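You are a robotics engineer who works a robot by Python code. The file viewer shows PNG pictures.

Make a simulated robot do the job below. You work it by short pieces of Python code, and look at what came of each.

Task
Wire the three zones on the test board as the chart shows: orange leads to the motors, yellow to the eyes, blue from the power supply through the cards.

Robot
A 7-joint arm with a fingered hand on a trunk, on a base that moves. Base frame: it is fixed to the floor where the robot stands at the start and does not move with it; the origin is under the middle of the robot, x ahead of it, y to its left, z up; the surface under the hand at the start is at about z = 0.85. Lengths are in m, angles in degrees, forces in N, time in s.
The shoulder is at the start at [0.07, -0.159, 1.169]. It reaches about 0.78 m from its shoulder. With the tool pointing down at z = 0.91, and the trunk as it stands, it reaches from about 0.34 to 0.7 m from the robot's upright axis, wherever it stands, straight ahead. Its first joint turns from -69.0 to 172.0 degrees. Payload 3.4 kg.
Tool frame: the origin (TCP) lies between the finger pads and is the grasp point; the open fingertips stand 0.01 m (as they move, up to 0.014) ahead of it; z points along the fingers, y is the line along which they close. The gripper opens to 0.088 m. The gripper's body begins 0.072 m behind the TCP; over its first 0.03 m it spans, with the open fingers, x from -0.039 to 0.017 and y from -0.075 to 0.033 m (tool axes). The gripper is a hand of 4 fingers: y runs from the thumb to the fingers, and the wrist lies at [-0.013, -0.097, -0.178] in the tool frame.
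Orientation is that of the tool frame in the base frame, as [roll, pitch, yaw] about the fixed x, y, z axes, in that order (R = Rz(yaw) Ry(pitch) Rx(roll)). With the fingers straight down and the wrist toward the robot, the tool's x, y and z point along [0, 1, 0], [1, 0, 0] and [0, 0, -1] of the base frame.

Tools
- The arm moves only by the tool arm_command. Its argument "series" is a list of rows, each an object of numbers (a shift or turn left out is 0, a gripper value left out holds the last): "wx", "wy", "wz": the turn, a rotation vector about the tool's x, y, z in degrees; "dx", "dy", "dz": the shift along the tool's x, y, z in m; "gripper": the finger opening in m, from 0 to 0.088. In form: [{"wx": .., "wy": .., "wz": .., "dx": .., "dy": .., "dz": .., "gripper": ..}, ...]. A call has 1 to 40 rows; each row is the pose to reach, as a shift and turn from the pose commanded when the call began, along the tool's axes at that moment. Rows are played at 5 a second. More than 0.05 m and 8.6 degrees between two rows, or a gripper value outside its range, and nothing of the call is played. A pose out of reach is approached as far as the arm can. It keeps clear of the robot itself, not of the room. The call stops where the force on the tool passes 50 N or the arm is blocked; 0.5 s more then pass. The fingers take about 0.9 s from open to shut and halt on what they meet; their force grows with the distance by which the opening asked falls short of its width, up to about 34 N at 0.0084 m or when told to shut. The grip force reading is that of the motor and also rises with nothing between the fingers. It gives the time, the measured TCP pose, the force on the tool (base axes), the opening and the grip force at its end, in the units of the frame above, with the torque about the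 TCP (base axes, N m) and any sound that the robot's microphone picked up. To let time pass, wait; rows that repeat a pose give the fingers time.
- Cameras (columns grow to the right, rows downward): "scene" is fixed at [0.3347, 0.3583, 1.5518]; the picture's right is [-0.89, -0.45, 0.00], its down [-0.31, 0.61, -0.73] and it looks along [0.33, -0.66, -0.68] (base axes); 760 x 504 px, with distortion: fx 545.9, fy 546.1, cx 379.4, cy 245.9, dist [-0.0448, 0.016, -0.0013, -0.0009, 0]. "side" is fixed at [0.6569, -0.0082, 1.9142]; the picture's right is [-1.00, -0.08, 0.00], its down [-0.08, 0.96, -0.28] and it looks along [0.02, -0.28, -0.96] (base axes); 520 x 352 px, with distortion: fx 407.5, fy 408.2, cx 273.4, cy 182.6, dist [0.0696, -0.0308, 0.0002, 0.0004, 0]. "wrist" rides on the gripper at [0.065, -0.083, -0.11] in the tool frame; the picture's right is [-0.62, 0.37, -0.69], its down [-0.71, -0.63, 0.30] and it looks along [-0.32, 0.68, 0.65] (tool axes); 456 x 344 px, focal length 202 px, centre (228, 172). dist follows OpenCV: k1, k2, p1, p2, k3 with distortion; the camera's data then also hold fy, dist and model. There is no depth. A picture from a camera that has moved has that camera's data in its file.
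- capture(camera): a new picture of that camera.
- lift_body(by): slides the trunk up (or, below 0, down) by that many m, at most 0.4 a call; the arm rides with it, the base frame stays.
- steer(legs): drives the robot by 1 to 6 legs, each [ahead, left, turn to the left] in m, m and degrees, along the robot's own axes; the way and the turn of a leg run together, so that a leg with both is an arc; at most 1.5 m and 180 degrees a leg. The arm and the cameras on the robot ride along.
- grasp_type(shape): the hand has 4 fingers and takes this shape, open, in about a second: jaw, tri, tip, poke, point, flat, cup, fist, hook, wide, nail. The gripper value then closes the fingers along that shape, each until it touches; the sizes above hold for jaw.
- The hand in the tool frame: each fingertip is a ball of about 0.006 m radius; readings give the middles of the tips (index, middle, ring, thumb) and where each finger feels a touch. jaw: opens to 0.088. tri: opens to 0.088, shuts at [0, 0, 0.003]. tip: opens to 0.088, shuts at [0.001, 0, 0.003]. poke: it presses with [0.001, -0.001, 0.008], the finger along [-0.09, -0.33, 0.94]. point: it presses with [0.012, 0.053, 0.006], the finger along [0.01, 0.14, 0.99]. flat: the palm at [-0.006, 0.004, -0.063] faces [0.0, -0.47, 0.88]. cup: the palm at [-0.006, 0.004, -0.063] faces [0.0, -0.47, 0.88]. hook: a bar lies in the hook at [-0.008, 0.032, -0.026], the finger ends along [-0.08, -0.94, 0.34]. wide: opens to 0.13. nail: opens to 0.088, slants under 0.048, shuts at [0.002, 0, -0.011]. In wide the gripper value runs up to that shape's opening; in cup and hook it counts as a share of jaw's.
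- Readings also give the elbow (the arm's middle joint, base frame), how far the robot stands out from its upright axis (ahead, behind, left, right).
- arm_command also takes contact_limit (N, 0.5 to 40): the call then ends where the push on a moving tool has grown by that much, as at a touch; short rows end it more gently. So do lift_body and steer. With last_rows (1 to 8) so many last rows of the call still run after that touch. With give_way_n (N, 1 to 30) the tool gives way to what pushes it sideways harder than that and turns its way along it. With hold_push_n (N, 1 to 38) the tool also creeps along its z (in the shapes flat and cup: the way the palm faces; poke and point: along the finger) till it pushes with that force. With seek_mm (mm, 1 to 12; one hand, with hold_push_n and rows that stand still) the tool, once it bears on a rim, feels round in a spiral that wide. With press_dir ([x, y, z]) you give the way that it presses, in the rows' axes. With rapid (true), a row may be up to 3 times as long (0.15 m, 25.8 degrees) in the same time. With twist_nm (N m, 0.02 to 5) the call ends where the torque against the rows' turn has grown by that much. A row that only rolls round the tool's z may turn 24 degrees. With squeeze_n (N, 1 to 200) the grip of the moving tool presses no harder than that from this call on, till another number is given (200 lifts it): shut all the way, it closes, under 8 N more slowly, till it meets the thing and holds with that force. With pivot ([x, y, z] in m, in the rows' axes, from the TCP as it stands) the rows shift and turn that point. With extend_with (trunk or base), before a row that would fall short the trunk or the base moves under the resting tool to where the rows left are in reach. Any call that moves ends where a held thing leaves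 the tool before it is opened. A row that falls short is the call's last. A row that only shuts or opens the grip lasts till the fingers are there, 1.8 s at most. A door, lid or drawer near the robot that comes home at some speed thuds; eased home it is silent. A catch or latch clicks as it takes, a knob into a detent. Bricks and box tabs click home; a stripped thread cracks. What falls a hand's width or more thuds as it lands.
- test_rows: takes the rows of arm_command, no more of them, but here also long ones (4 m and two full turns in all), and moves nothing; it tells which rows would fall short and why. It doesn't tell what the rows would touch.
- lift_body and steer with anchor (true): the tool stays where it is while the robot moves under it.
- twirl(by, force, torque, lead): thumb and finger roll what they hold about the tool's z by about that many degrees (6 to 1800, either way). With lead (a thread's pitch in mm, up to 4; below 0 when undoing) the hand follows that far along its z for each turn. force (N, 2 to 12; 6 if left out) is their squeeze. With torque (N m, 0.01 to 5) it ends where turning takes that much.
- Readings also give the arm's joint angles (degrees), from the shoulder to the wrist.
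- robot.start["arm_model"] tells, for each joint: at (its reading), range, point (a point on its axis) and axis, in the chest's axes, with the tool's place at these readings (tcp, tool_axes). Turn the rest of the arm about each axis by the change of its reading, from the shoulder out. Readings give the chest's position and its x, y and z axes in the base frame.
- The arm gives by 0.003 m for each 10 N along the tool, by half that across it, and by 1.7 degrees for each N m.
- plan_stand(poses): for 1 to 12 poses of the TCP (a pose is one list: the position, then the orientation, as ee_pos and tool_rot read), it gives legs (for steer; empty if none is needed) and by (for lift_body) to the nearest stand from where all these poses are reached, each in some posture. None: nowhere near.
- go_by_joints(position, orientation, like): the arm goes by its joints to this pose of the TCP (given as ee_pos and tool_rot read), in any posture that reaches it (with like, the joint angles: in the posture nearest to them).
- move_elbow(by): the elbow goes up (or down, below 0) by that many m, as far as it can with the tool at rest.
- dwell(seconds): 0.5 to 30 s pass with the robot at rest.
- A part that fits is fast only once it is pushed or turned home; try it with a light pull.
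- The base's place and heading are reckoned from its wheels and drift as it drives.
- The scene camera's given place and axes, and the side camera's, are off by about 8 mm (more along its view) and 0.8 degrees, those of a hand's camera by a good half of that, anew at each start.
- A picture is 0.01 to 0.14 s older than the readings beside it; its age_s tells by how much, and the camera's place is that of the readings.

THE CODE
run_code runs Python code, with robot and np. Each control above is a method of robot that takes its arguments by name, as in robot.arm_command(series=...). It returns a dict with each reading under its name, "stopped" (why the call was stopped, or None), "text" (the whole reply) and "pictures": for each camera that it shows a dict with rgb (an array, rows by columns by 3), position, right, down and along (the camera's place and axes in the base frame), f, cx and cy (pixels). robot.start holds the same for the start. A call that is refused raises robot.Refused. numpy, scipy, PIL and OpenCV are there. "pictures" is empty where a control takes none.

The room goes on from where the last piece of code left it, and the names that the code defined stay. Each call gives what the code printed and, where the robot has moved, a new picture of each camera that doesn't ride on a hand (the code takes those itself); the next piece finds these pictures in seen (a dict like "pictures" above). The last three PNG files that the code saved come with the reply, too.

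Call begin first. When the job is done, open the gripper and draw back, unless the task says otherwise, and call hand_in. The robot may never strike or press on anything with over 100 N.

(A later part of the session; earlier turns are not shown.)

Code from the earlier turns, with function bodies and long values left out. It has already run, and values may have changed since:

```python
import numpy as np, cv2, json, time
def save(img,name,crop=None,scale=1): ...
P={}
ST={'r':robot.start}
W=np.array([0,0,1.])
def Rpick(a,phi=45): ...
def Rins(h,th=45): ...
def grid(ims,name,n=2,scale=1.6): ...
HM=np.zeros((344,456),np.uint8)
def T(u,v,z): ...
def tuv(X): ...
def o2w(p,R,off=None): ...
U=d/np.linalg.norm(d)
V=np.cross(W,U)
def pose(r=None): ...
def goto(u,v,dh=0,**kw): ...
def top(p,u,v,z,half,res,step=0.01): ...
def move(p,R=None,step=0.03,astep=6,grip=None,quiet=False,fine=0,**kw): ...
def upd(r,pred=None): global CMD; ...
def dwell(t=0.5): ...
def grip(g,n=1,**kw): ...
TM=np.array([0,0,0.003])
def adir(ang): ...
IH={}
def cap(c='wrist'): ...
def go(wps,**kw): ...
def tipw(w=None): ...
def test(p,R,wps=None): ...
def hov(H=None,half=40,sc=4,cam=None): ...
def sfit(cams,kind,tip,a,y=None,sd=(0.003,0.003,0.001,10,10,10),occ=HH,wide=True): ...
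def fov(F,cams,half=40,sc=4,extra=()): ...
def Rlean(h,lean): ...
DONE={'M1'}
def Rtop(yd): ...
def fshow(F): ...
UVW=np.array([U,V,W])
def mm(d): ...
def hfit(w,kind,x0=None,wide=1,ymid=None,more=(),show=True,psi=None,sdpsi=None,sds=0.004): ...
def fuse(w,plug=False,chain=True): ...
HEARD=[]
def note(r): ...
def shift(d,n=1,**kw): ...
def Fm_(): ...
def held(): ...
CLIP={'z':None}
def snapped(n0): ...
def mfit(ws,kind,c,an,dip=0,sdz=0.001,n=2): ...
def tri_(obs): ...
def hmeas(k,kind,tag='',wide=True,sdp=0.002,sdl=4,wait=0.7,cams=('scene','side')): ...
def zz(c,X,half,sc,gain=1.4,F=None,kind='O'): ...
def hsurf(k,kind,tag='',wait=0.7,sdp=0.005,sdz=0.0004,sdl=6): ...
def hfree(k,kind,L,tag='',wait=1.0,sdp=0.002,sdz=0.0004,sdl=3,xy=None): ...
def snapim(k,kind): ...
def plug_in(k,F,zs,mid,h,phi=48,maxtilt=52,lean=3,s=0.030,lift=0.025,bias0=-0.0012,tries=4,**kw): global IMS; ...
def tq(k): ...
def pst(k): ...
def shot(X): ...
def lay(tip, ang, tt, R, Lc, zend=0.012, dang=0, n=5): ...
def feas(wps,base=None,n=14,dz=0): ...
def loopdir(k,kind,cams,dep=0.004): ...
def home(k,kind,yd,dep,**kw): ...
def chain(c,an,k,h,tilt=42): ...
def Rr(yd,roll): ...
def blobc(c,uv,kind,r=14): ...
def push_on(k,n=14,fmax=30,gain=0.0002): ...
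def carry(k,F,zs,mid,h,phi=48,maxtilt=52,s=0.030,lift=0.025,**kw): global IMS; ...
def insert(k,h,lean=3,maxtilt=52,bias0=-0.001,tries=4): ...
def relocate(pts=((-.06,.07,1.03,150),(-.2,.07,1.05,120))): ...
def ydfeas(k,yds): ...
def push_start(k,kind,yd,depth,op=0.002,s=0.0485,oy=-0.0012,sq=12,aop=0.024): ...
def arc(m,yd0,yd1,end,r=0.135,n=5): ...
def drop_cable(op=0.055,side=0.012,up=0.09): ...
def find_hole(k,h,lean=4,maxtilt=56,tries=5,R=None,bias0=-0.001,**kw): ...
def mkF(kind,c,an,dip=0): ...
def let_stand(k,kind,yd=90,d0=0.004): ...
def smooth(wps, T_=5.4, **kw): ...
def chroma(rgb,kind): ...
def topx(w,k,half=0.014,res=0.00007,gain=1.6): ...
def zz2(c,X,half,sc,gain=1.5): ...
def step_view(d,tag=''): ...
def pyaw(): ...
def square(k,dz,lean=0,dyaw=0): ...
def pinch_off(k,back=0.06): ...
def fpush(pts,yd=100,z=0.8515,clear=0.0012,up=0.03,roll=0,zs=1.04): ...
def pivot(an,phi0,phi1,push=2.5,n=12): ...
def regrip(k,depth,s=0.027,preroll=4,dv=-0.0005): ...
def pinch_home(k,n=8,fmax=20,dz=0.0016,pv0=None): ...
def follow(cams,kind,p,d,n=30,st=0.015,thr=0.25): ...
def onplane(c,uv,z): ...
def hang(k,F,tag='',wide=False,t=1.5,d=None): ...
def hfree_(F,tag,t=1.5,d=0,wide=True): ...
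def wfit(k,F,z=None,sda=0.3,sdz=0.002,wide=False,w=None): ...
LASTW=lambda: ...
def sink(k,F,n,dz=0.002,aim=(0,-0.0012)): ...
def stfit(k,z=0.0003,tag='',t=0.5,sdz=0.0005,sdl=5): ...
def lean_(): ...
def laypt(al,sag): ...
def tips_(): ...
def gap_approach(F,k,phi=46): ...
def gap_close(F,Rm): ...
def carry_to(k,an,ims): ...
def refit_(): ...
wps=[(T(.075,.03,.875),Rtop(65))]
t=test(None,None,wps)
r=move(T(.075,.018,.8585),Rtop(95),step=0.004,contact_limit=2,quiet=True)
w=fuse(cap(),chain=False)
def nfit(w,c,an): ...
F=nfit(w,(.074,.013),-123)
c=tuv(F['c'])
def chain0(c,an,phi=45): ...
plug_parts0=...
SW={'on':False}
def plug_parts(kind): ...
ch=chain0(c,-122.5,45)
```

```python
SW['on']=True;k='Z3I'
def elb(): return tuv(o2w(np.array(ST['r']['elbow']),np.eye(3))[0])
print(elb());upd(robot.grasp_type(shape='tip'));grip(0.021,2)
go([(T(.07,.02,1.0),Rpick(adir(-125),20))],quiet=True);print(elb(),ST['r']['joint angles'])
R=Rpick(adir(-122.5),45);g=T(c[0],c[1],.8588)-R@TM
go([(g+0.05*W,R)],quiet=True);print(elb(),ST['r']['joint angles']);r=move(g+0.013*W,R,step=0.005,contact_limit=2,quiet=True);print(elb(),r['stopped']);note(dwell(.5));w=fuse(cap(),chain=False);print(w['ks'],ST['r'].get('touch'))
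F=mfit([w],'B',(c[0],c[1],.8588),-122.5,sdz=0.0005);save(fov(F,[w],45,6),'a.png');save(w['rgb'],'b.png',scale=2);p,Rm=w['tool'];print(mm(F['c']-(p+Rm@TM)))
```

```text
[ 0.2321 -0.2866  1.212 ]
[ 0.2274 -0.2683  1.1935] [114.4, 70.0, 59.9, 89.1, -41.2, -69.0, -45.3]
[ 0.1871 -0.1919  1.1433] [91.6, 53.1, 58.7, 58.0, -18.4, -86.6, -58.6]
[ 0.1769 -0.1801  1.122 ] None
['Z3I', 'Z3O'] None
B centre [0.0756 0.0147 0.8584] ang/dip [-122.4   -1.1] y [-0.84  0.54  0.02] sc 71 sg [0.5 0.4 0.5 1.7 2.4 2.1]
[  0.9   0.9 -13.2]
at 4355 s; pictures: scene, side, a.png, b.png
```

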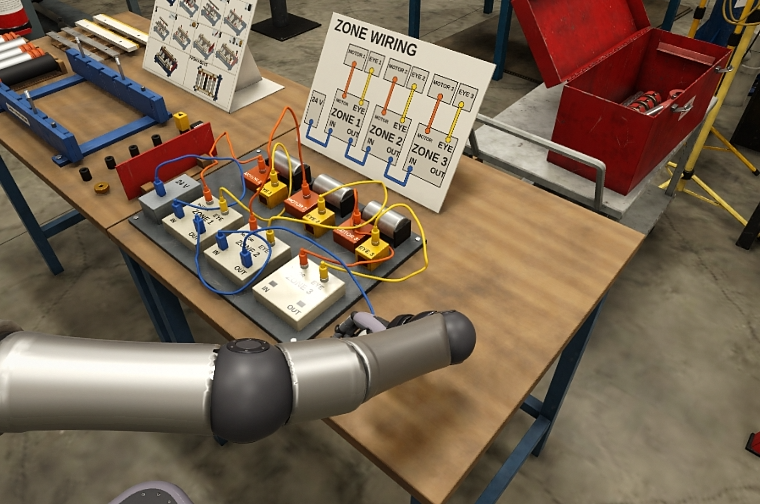

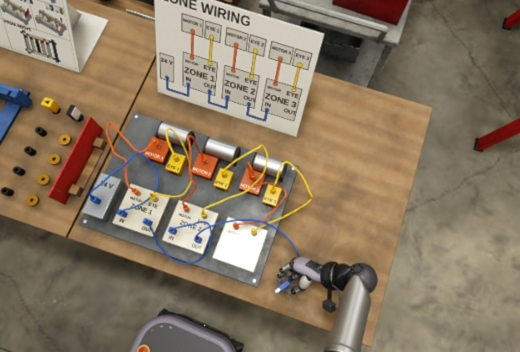

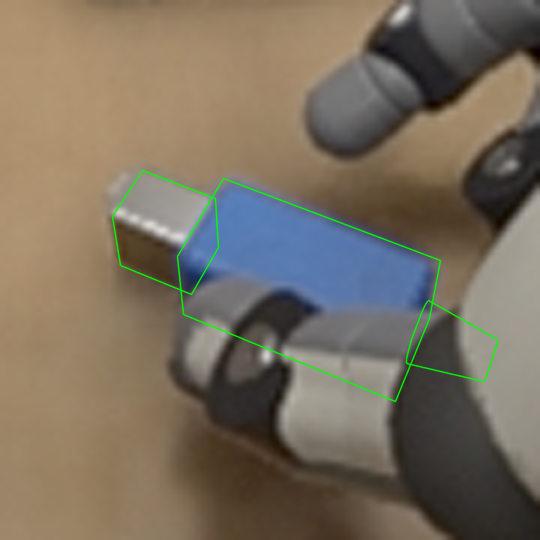

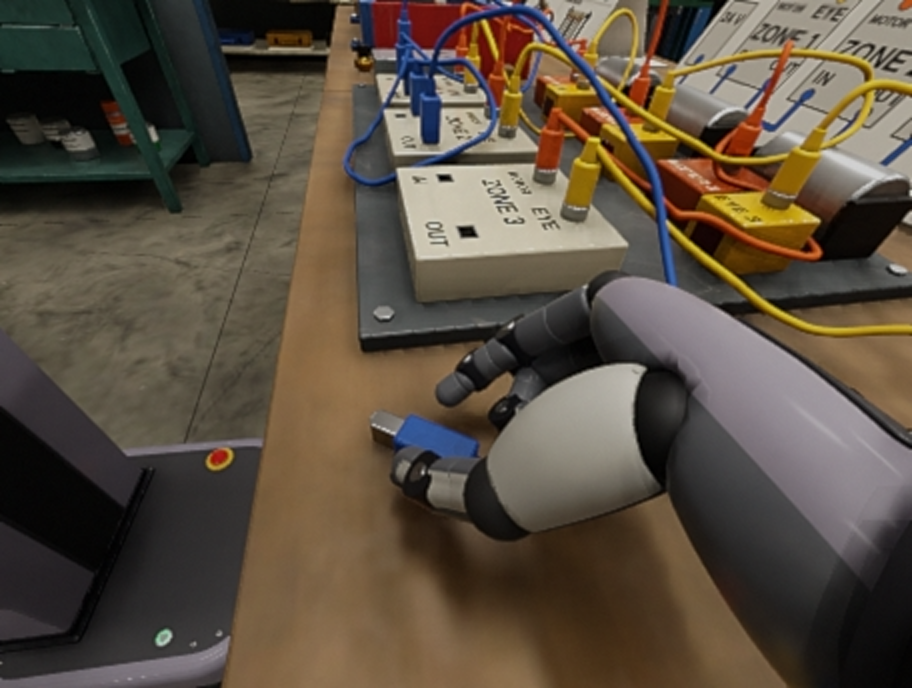

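```python
d=F['c']-F['a']*0.002-(p+Rm@TM);d[2]=0.859-(p+Rm@TM)[2]
shift(d*[.9,.9,0.4],3);r=shift(d*[0,0,0.6],5,contact_limit=1.5);note(dwell(.5));w=fuse(cap(),chain=False);p,Rm=w['tool']
print(r['stopped'],ST['r'].get('touch'),np.round(Fm_(),1),'pinch',tuv(p+Rm@TM))
F=mfit([w],'B',tuv(F['c']),-122.5,sdz=0.0005);print('lat %.1f'%((F['c']-p)@Rm[:,1]*1e3),'along %.1f'%((F['c']-p-Rm@TM)@F['a']*1e3),mm(F['c']-(p+Rm@TM)));save(fov(F,[w],45,6),'a.png')
```

```text
None [None, None, None, [-0.0043, -0.02, 0.0091]] [0.  0.3 1. ] pinch [0.0751 0.0171 0.8579]
B centre [0.0753 0.0143 0.8584] ang/dip [-123.3   -0.2] y [-0.83  0.55  0.05] sc 115 sg [0.5 0.4 0.5 1.3 1.8 1.5]
lat -1.6 along 2.3 [ 0.1 -2.9  0.5]
at 4358 s; pictures: scene, side, a.png
```

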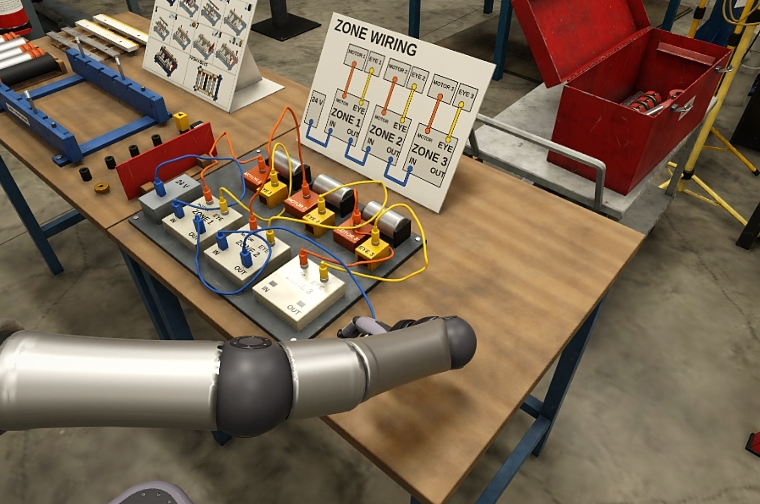

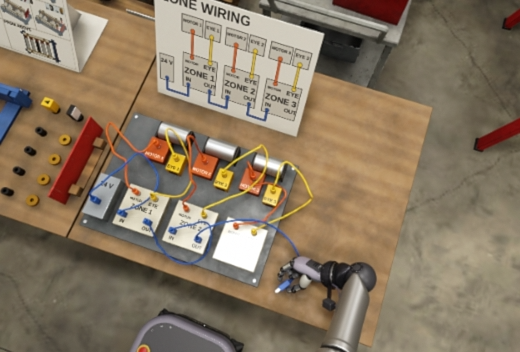

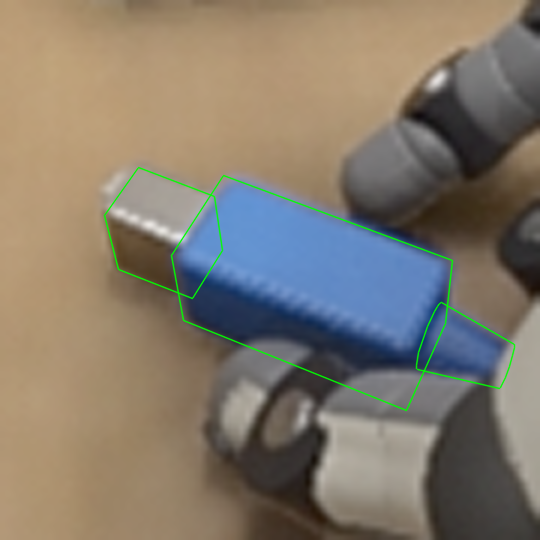

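```python
shift(0.001*W-0.0012*Rm[:,1],2);note(dwell(.5));print(ST['r'].get('touch'),np.round(Fm_(),1))
r=grip(0.0,3,squeeze_n=7);a=Rm.T@F['a'];IH.update(psi0=0,sdpsi=2.5)
note(dwell(.5));hfit(cap(),'B',[.027,0,np.degrees(np.arctan2(a[0],a[2])),0,0,0],wide=1);print(tips_(),ST['r'].get('touch'));ims=[hov()]
grip(0.0,1,squeeze_n=9);shift(0.012*W,4);ims.append(refit_())
if held() and abs(IH['h'][3])<15: shift(0.03*W,5);ims.append(refit_())
grid(ims,'a.png',3,1.3)
```

```text
None [0.  0.2 0.2]
hand [26.6  0.4 47.3 -1.9  0.   3. ] sc 65
[[0.6, 10.6, 3.4], [-0.3, -12.0, 3.2]] [[0.0012, 0.0056, 0.0037], None, None, [0.0004, -0.0078, 0.0032]]
[26.6  0.5 52.  -4.4  0.   3. ] sc 62 [[0.6, 10.6, 3.4], [0.2, -10.8, 1.8]] [-0.6  0.2 -0.2] True
[ 27.6   0.7  62.7 -10.    0.    3.1] sc 129 [[0.6, 10.6, 3.4], [-0.6, -11.7, 2.3]] [0.1 0.1 0.4] True
at 4366 s; pictures: scene, side, a.png
```

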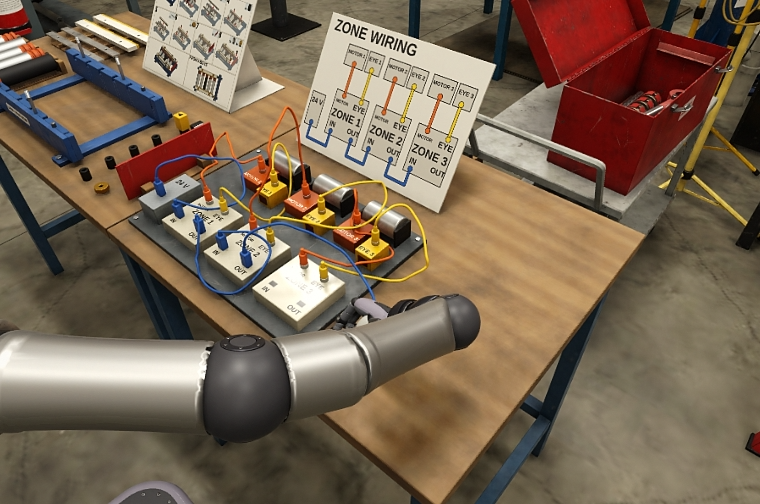

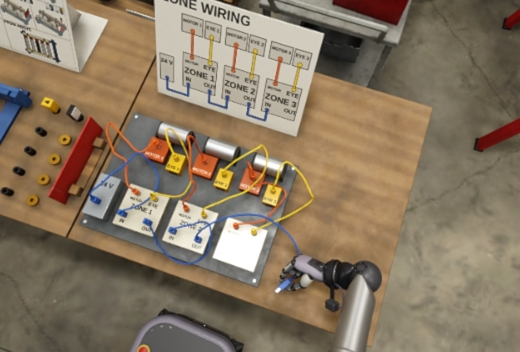

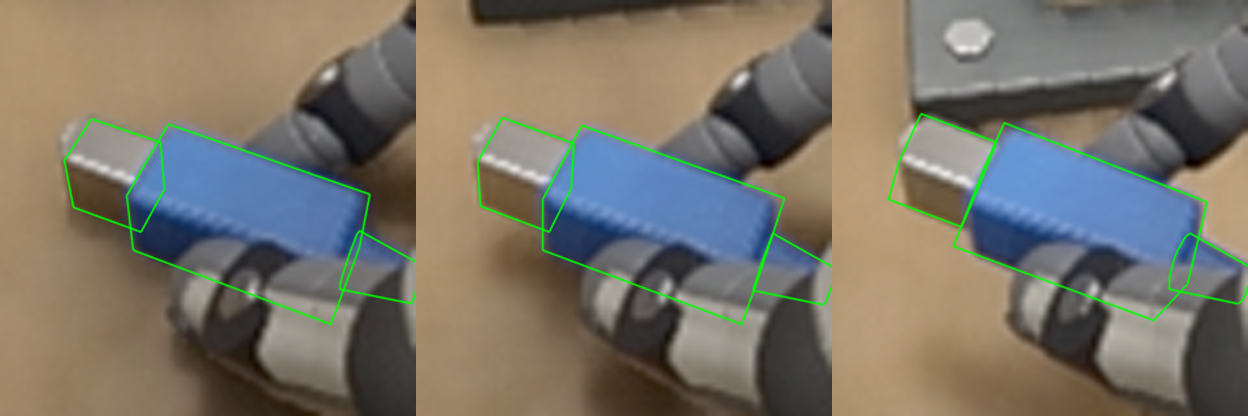

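```python
def refit2(sd=2.5):
    note(dwell(.5));w=fuse(cap(),chain=False);h0=IH['h'].copy();h0[5]=0
    hfit(w,'B',h0,wide=1,psi=IH['psi0'],sdpsi=sd,show=False);print(np.round(IH['h']*[1e3,1e3,1,1,1e3,1],1),'sc %.0f'%IH['sc'],tips_(),np.round(Fm_(),1),held(),'elbow',elb());return hov()
IH['h'][2:4]=[48,-3];IH['psi0']=-3;ims=[refit2()]
wps=[(T(.055,.02,.945),Rpick(adir(-137),35)),(T(.01,.02,.965),Rpick(adir(-155),12)),(T(-.04,.025,.965),Rpick(adir(-170),-15)),(P[k]+0.06*W+0.005*U-0.005*V,Rins(adir(0),40))]
print(test(None,None,wps))
for q in wps:
    go([q],quiet=True,step=0.012,astep=5);ims.append(refit2())
    if not held() or abs(IH['h'][1])>0.004 or not 22<IH['h'][2]<66 or abs(tips_()[0][0]-tips_()[1][0])>6: break
grid(ims,'a.png',5,0.95);save(cap()['rgb'],'b.png',scale=2)
```

```text
[26.7  0.7 52.3 -3.7 -0.1  2.7] sc 101 [[0.6, 10.6, 3.4], [-0.6, -11.7, 2.3]] [ 0.1  0.1 -0.3] True elbow [ 0.1862 -0.1871  1.1359]
every row is in reach
[26.6  0.6 51.6 -3.7 -0.1  2.4] sc 69 [[0.6, 10.6, 3.4], [-0.6, -11.7, 2.3]] [-0.5 -0.2 -0.1] True elbow [ 0.2236 -0.2582  1.175 ]
[26.6  0.2 51.7 -3.  -0.1  3.1] sc 106 [[0.6, 10.6, 3.4], [-0.6, -11.7, 2.3]] [ 0.1  0.2 -0.6] True elbow [ 0.2364 -0.2939  1.1934]
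[26.8  0.4 52.8 -2.3  0.1  3.5] sc 143 [[1.1, 9.7, 4.2], [-0.6, -11.7, 2.3]] [-0.2 -0.1 -0.2] True elbow [ 0.1699 -0.2131  1.2671]
[26.7  0.7 54.  -2.4  0.1  3.1] sc 127 [[1.6, 9.0, 4.4], [-0.6, -11.7, 2.3]] [ 0.1  0.1 -0.2] True elbow [ 0.0231 -0.1238  1.2765]
at 4376 s; pictures: scene, side, a.png, b.png
```

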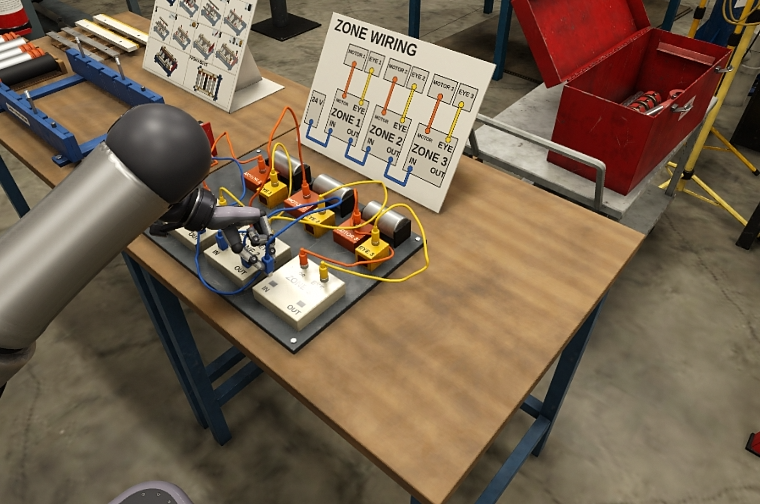

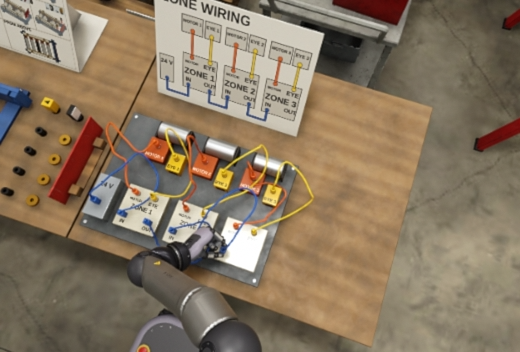

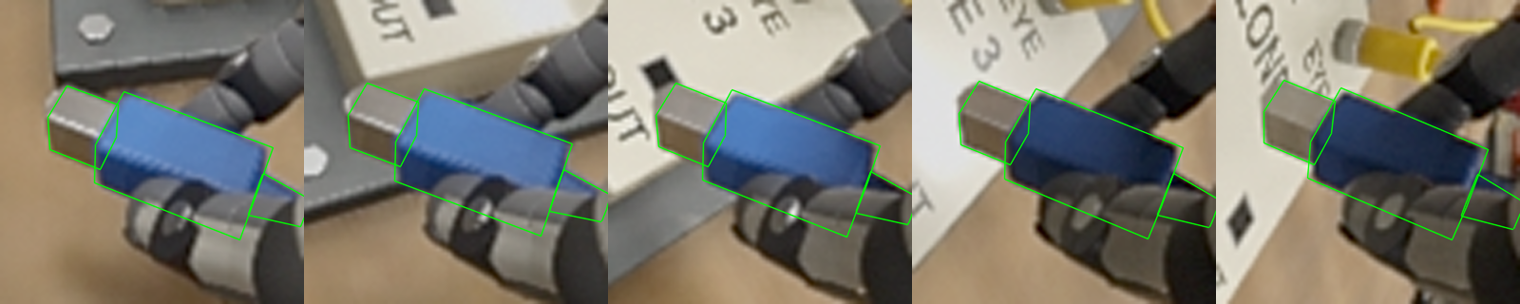

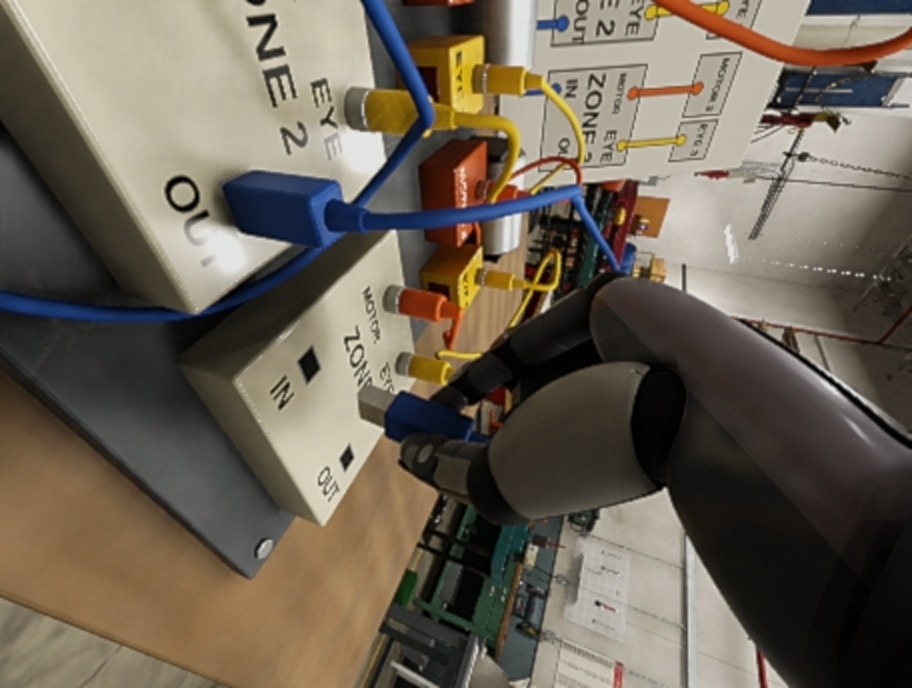

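```python
def square0(k,dz,lean=0,off=0):
    y=IH['y'];R=Rlean(0,lean);yw=R@y;hh=-(np.degrees(np.arctan2(yw@V,yw@U))-90);R=Rlean(hh,lean)
    go([(P[k]+dz*W+off-R@IH['tip'],R)],quiet=True,step=0.008,astep=4);return hh
def pyaw0():
    y_=IH['w']['tool'][1]@IH['y'];return np.degrees(np.arctan2(y_@V,y_@U))-90
VW=[];IH['sdpsi']=2
print(square0(k,0.014,8));e=step_view(np.zeros(3),'sq');print('yaw',pyaw0(),tips_())
w=IH['w'];s=cap('scene');t_,a_=tipw(w);G=sfit([w,s],'B',t_,a_,w['tool'][1]@IH['y'],sd=(.002,.002,.002,4,4,4),occ=HM,wide=False);print(mm(G['tip']-P[k]),np.round(-np.degrees(UVW[:2]@G['a']),1),G['sc'])
grid(VW,'a.png',1,0.9);save(fov(G,[w,s],30,7),'b.png');save(w['rgb'],'c.png',scale=2)
```

```text
-2.7046574782190334
 sq    tip [-0.9 -1.1 14.5] lean [8. 1.] h [26.7  1.2 54.6 -3.3  3.8] sc104 F [-0.5  0.1 -0. ] gf 9.1 2 ncc0.00
yaw 0.8015049251940951 [[1.6, 9.0, 4.4], [-0.6, -11.7, 2.3]]
[ 1.3  0.1 14.3] [ 5.3 -1.1] 287.61690032584784
at 4377 s; pictures: scene, side, a.png, b.png, c.png
```

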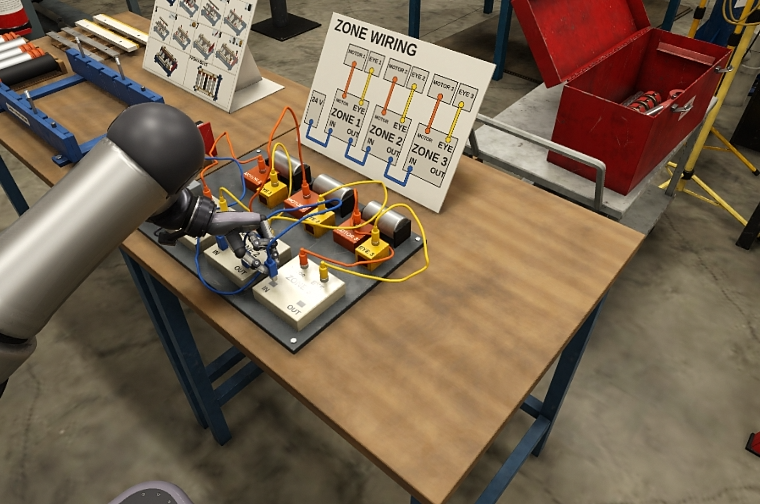

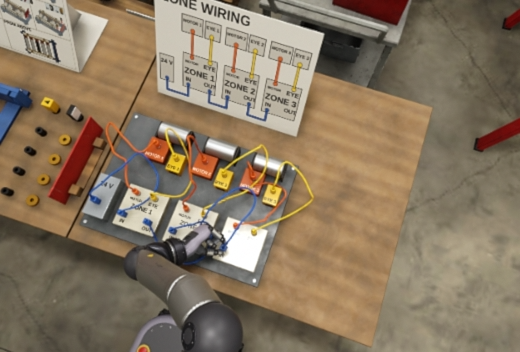

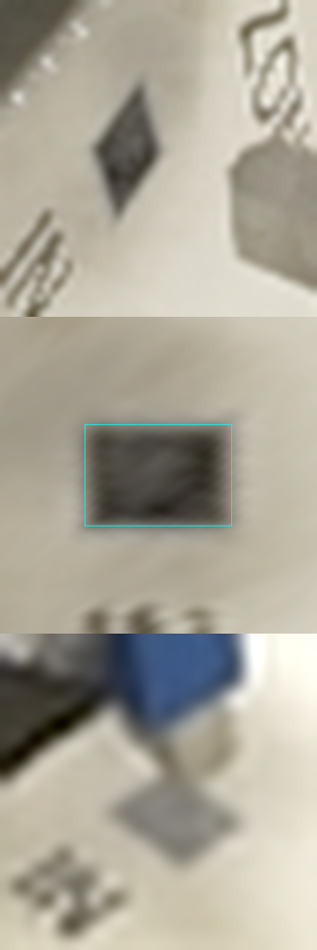

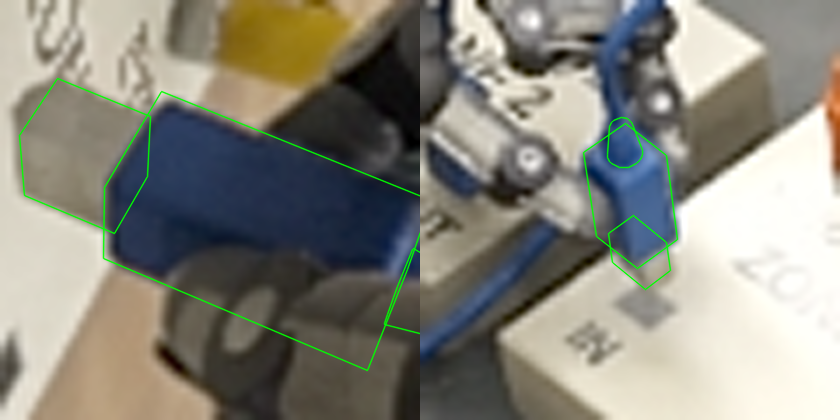

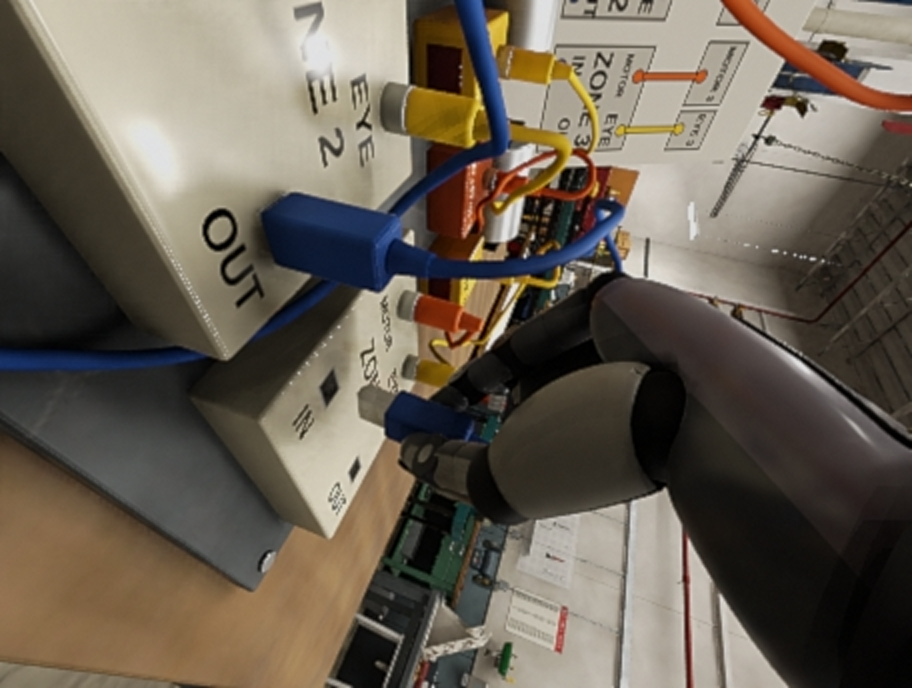

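```python
VW=[]
def both(tag=''):
    w=IH['w'];s=cap('scene');t_,a_=tipw(w);CLIP['z']=P[k][2]
    try: G=sfit([w,s],'B',t_,a_,w['tool'][1]@IH['y'],sd=(.002,.002,.002,4,4,4),occ=HM,wide=False)
    finally: CLIP['z']=None
    print('     both',mm(G['tip']-P[k]),np.round(-np.degrees(UVW[:2]@G['a']),1),'sc %.0f'%G['sc']);return G['tip']-P[k]
e2=G['tip']-P[k]
for z in(0.008,0.0045):
    e=step_view(z*W-e2*[1,1,0]*0.8-e[2]*W,'al');e2=both()
grid(VW,'a.png',2,0.9)
```

```text
al    tip [-2.1 -0.8  8.2] lean [8. 1.] h [26.7  1.  54.1 -3.6  3.6] sc102 F [-0.3 -0.2 -0.2] gf 9.3 1 ncc0.00
     both [1.2 1.1 8.1] [ 2.9 -2. ] sc 281
 al    tip [-3.5 -1.3  4.1] lean [10.  1.] h [27.   0.9 55.7 -4.   3.7] sc122 F [ 0.2  0.4 -0.1] gf 9.3 0 ncc0.00
     both [-0.1  0.6  4.2] [ 3.9 -1.9] sc 284
at 4380 s; pictures: scene, side, a.png
```

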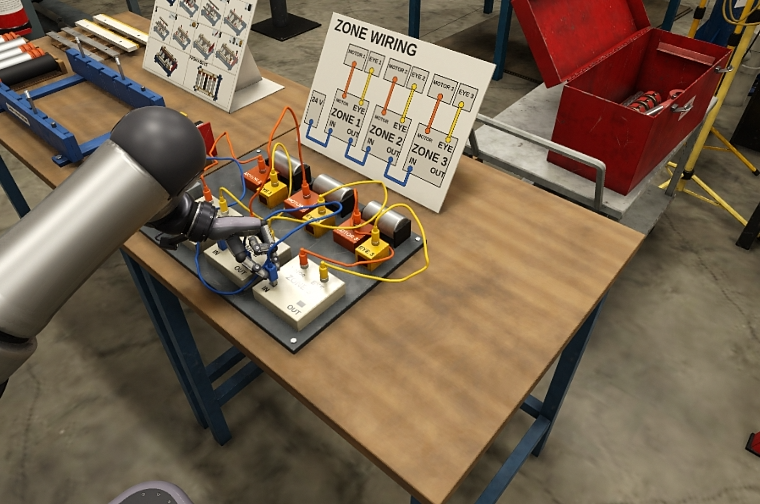

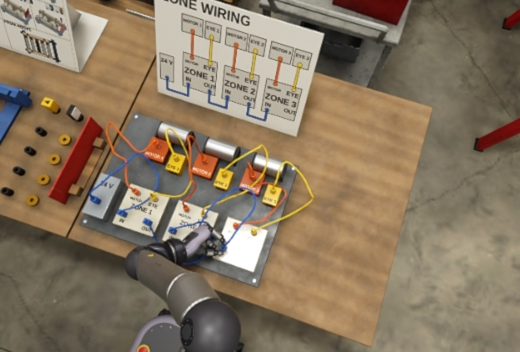

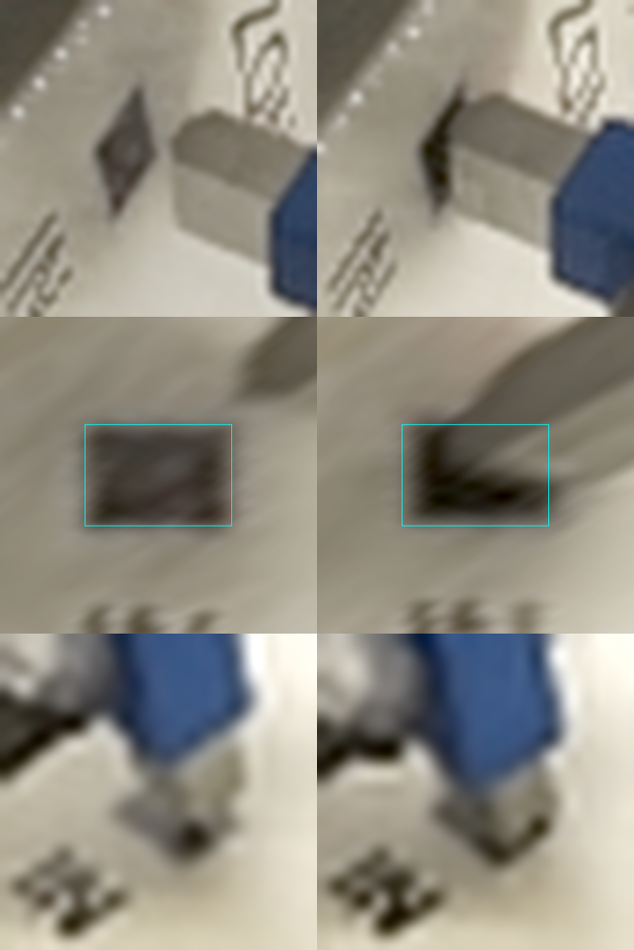

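```python
VW=[]
e=step_view(-0.0004*U-0.0006*V-0.0008*W,'dn');e2=both()
for i in range(4):
    if Fm_()[2]>1.2: break
    e=step_view(-0.0012*W,'dn');e2=both()
grid(VW,'a.png',len(VW),0.8)
```

```text
dn    tip [-4.1 -1.2  3. ] lean [10.  1.] h [27.1  0.8 55.8 -3.9  3.4] sc121 F [ 0.2  0.  -0.2] gf 9.0 0 ncc0.00
     both [-0.6  0.7  2.9] [ 4.5 -1.6] sc 281
 dn    tip [-4.1 -1.6  1.7] lean [9. 1.] h [26.9  1.2 55.4 -3.7  3. ] sc117 F [-0.1 -0.2  0.1] gf 8.8 0 ncc0.00
     both [-1.   0.1  1.5] [ 5.3 -0.7] sc 263
 dn    tip [-3.9 -2.1  0.3] lean [8. 2.] h [26.8  1.2 54.4 -4.7  3. ] sc103 F [-0.1 -0.6  0.2] gf 8.8 0 ncc0.00
     both [-0.9 -0.4  0.3] [4.4 0.2] sc 293
 dn    tip [-3.6 -1.9 -0.1] lean [7. 2.] h [26.2  1.2 53.6 -4.5  3.3] sc104 F [-0.  -0.2  2.5] gf 8.9 0 ncc0.00
     both [-0.8 -0.4 -0.2] [4.7 0.9] sc 284
at 4384 s; pictures: scene, side, a.png
```

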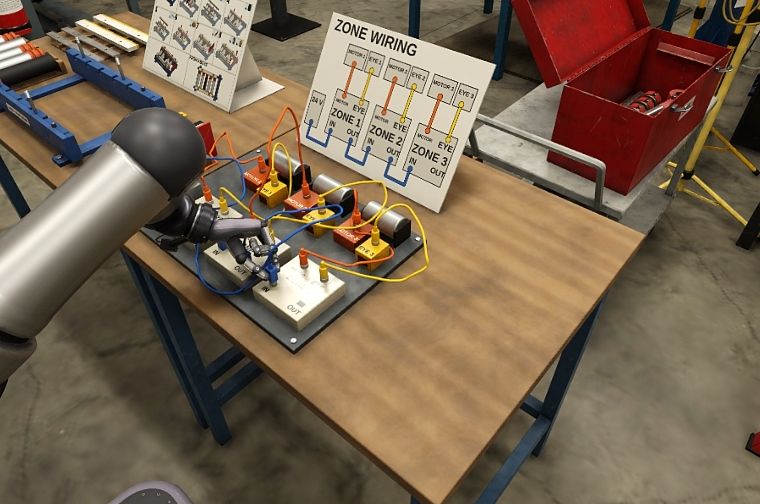

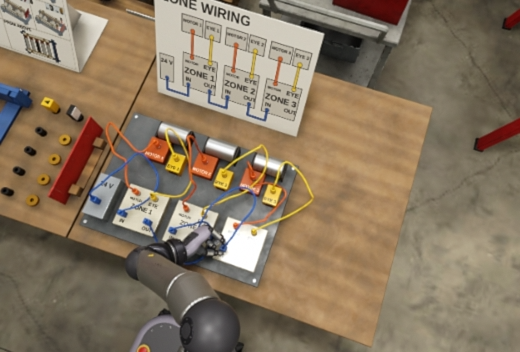

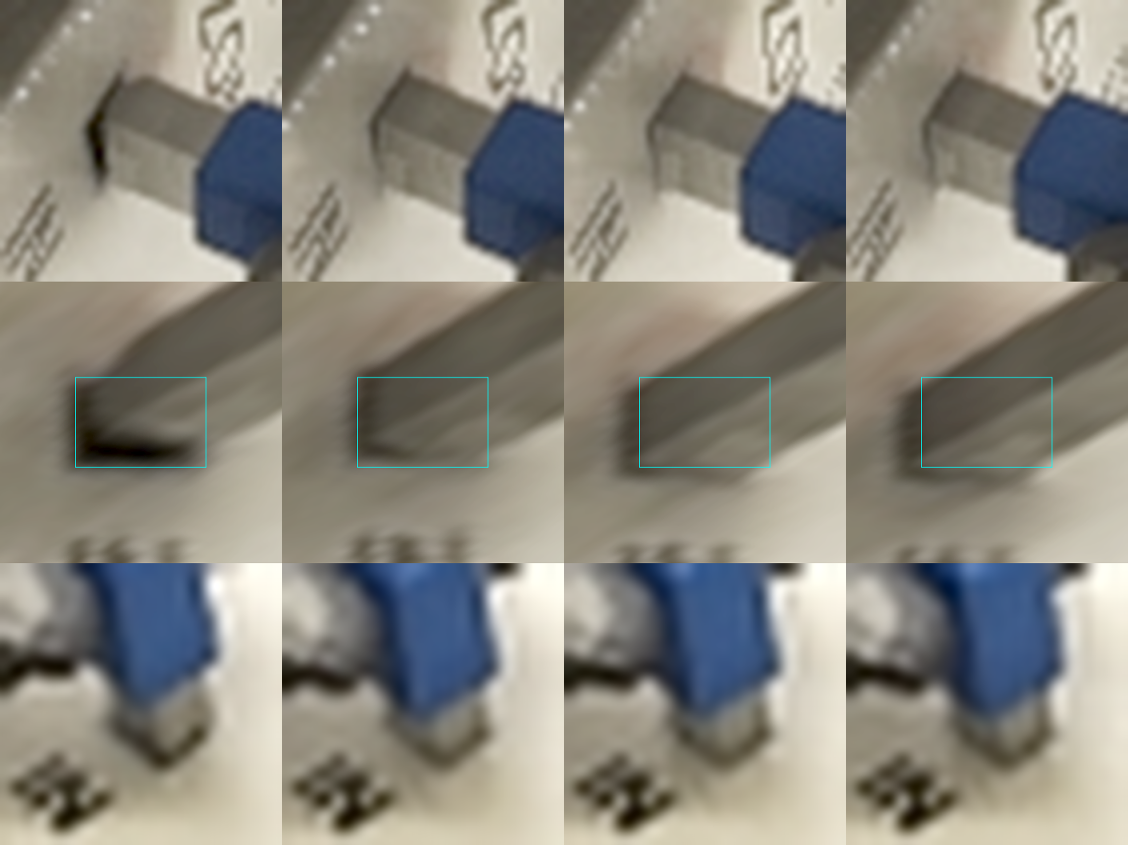

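```python
VW=[]
e=step_view(-0.002*U-0.0003*V-0.0003*W,'up');e2=both();print(tips_())
for i in range(4):
    e=step_view(-0.0014*W,'dn');e2=both();print(tips_(),ST['r'].get('touch'))
    if Fm_()[2]>6: break
grid(VW,'a.png',len(VW),0.8)
```

```text
up    tip [-4.3 -1.9 -0.2] lean [4. 1.] h [25.8  1.2 50.1 -4.   4.3] sc115 F [ 0.  -0.3  1.8] gf 9.4 0 ncc0.00
     both [-1.  -0.1 -0.5] [0.6 0. ] sc 286
[[1.6, 9.0, 4.4], [0.0, -11.6, 2.3]]
 dn    tip [-3.1 -1.5 -0.8] lean [1. 1.] h [25.3  0.9 47.6 -3.   4.7] sc110 F [0.  0.1 3.6] gf 9.6 0 ncc0.00
     both [-0.7 -0.2 -1. ] [-1.4 -0.6] sc 277
[[1.4, 9.5, 3.9], [0.0, -11.6, 2.3]] [[0.0002, 0.0057, 0.0031], None, None, [0.0004, -0.0079, 0.0022]]
 dn    tip [-3.3 -1.7 -0.8] lean [2. 1.] h [25.3  0.8 47.8 -3.1  4.5] sc114 F [-0.1  0.4  3.4] gf 9.1 0 ncc0.00
     both [-0.8 -0.3 -1.1] [-0.7 -0.5] sc 283
[[1.4, 9.5, 3.9], [0.0, -11.6, 2.3]] [[0.0002, 0.0057, 0.0022], None, None, [0.0001, -0.0078, 0.0013]]
 dn    tip [-2.1 -1.1 -2. ] lean [-0. -2.] h [24.6  0.9 46.  -0.6  4.3] sc96 F [0.3 0.7 5.7] gf 8.8 0 ncc0.00
     both [-0.6 -0.2 -2.7] [-0.6 -1.7] sc 266
[[1.4, 9.5, 3.9], [0.3, -11.8, 1.9]] [[0.0004, 0.0064, 0.0039], None, None, [0.0, -0.0076, 0.0006]]
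 dn    tip [-3.5 -1.9 -4. ] lean [ 3. -0.] h [25.3  1.2 49.7 -2.1  5. ] sc77 F [-0.2  1.   4.4] gf 8.6 0 ncc0.00
     both [-1.3 -0.6 -4.6] [ 2.  -0.8] sc 245
[[1.4, 9.5, 3.9], [0.3, -11.8, 1.9]] [[0.0013, 0.0067, 0.0042], None, None, [0.0002, -0.0079, 0.0019]]
at 4389 s; pictures: scene, side, a.png
```

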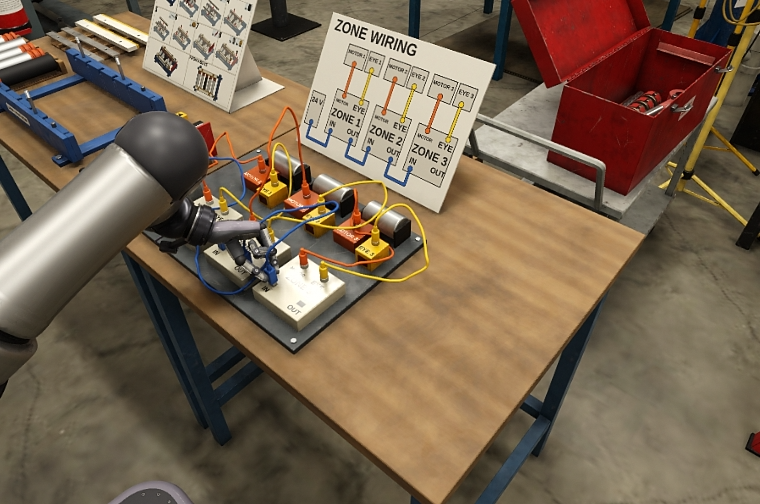

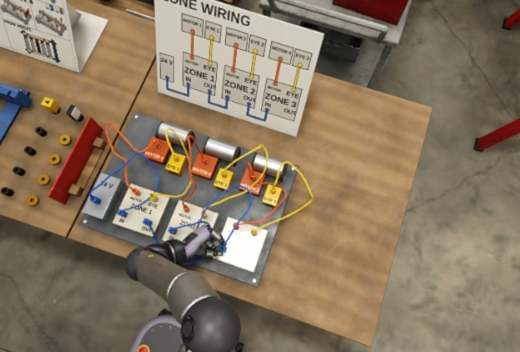

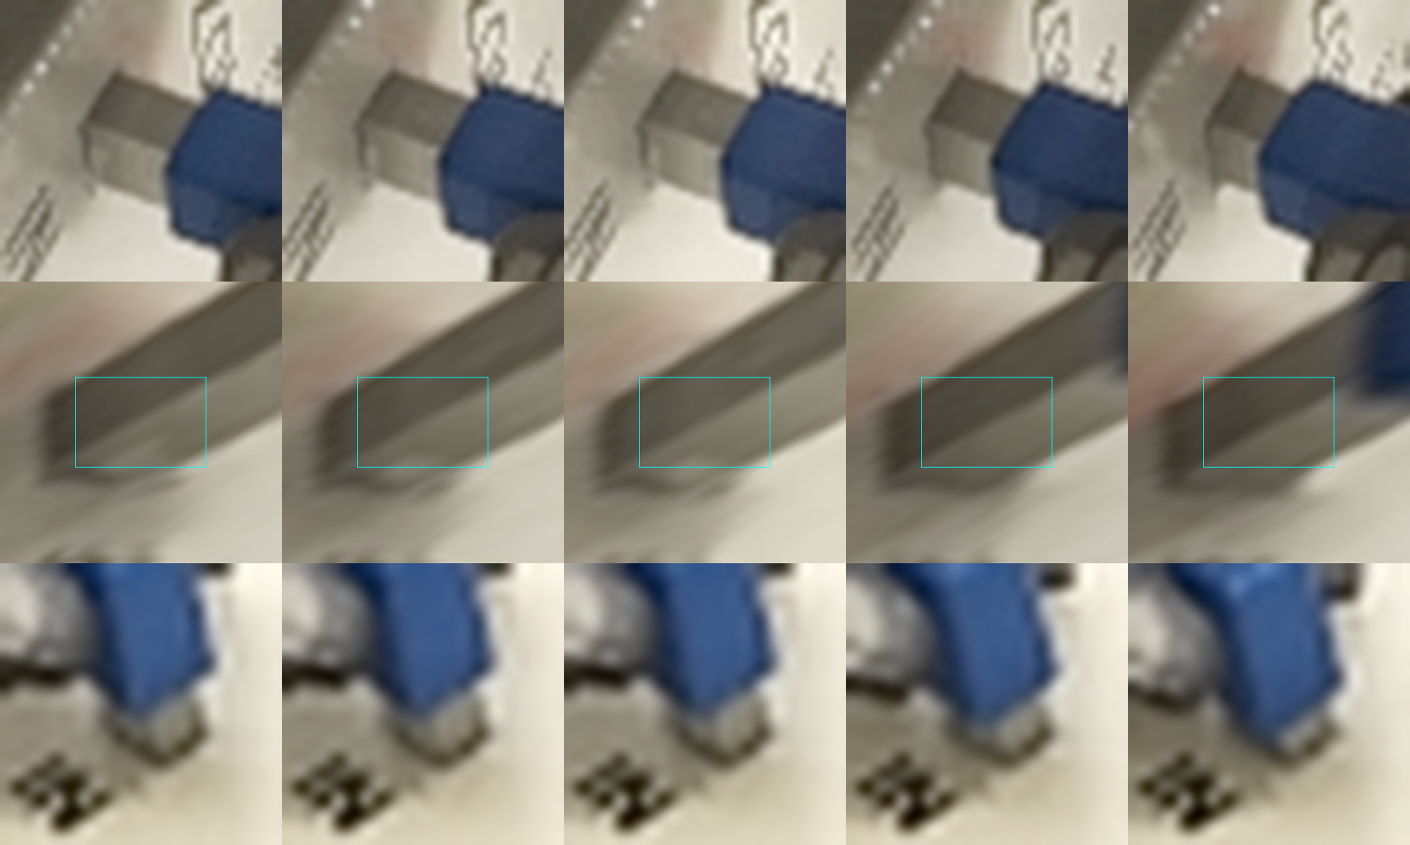

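```python
VW=[];n0=len(HEARD);sq=9
for i in range(8):
    f=Fm_();want=float(np.clip(round(f[2]*1.1+6),8,23))
    if want>sq+1.5: sq=want;grip(0.0,1,squeeze_n=sq)
    lat=np.clip(np.sign(f[0])*max(abs(f[0])-1,0)*0.0002,-.0006,.0006)*U+np.clip(np.sign(f[1])*max(abs(f[1])-1.5,0)*0.0001,-.0003,.0003)*V
    e=step_view(lat-0.0016*W,'push');print('   ',tips_(),[None if t is None else [round(x*1e3) for x in t] for t in ST['r'].get('touch',[])])
    if snapped(n0): DONE.add(k);print('SNAP');break
    if not held() or Fm_()[2]>19 or abs(IH['h'][1])>0.004 or abs(tips_()[0][0]-tips_()[1][0])>6: break
grid([np.vstack([v[:352],v[704:]]) for v in VW],'a.png',len(VW),0.65)
```

```text
push  tip [-4.  -1.7 -4. ] lean [ 2. -0.] h [25.1  1.5 48.3 -2.5  5.2] sc77 F [0.1 1.2 7. ] gf 11.1 0 ncc0.00
    [[1.9, 10.0, 5.1], [-0.1, -11.7, 2.3]] [[2, 8, 4], None, None, [0, -7, 2]]
 push  tip [-3.4 -1.8 -4.4] lean [ 0. -0.] h [24.1  1.5 46.3 -2.1  5.7] sc75 F [-0.5  1.8  8.7] gf 14.1 0 ncc0.00
    [[0.1, 9.7, 3.9], [-0.1, -11.7, 2.3]] [[0, 6, 4], None, None, [0, -7, 2]]
 push  tip [-2.3 -1.1 -5.1] lean [-1. -1.] h [23.7  1.4 44.8 -1.9  4.4] sc64 F [-0.   1.3 10.6] gf 15.8 0 ncc0.00
    [[0.8, 10.2, 3.5], [-0.1, -11.7, 2.3]] [[0, 8, 3], None, None, [0, -7, 3]]
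 push  tip [-3.1 -1.  -5.5] lean [-1.  0.] h [23.6  1.4 45.3 -3.1  6.4] sc55 F [ 0.6  2.1 12.4] gf 18.3 0 ncc0.00
    [[1.0, 9.1, 3.0], [-1.6, -10.2, 1.5]] [[0, 7, 3], None, None, [0, -8, 2]]
 push  tip [-4.  -0.8 -6. ] lean [2. 1.] h [23.9  0.8 48.  -3.3  5.4] sc49 F [-0.3  1.9 13.6] gf 20.3 0 ncc0.00
    [[1.0, 9.1, 3.0], [-0.5, -9.9, 1.9]] [[0, 7, 2], None, None, [0, -7, 3]]
   HEARD snap
 push  tip [ 2.2 -1.3 -8.8] lean [-14.   2.] h [23.6  1.6 31.8 -3.5  0.1] sc44 F [0.4 1.2 9.8] gf 19.5 0 ncc0.00
    [[1.0, 9.1, 3.0], [-0.5, -9.9, 1.9]] [[0, 7, 3], None, None, [0, -7, 2]]
SNAP
at 4398 s; pictures: scene, side, a.png
```

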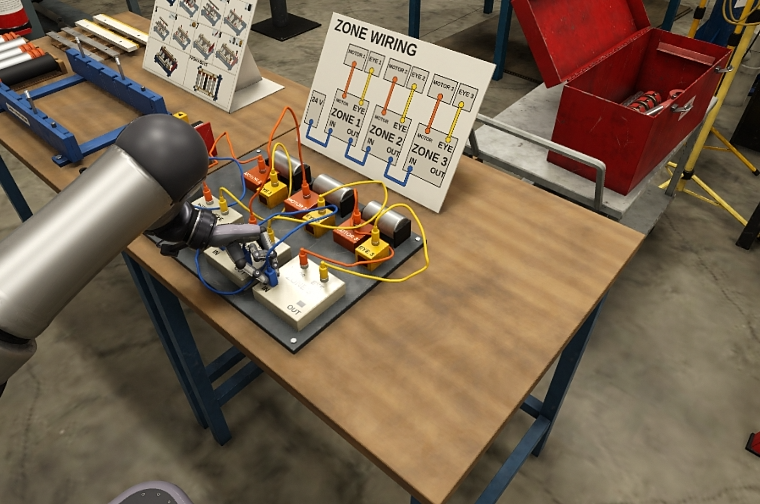

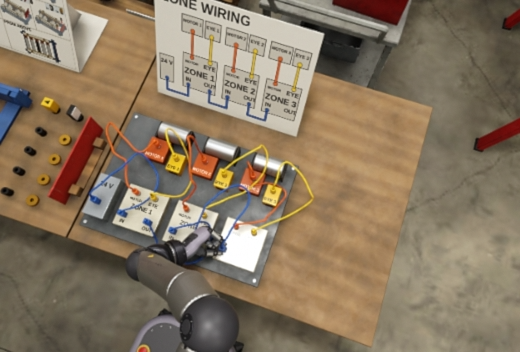

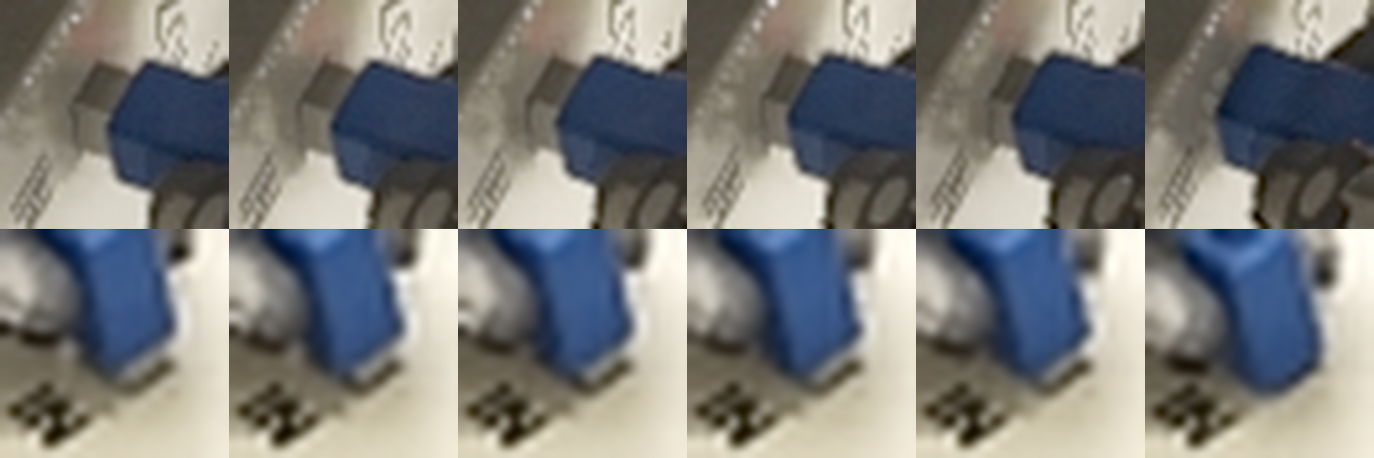

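```python
for i in range(10):
    f=Fm_()[2];shift(np.clip((f+2.5)*0.0004,0.0008,0.003)*W);note(dwell(0.5))
    if Fm_()[2]<-1.8: break
print('pull',np.round(Fm_(),1),held());a=zz2(cap(),P[k]+0.01*W,30,7,1.8)
note(grip(0.023,2));note(dwell(.5));r=shift(-0.022*U+0.03*W,6,contact_limit=3);note(dwell(.5));print(r['stopped'],np.round(Fm_(),1));w=cap();s=cap('scene')
grid([a,zz2(w,P[k]+0.015*W,30,7,1.8)],'a.png',2,1);save(w['rgb'],'b.png',scale=2);save(s['rgb'],'c.png',crop=(170,170,400,330),scale=4.5)
```

```text
pull [ 0.5 -0.1 -3.4] True
None [ 0.2 -0.5 -0.2]
at 4407 s; pictures: scene, side, a.png, b.png, c.png
```

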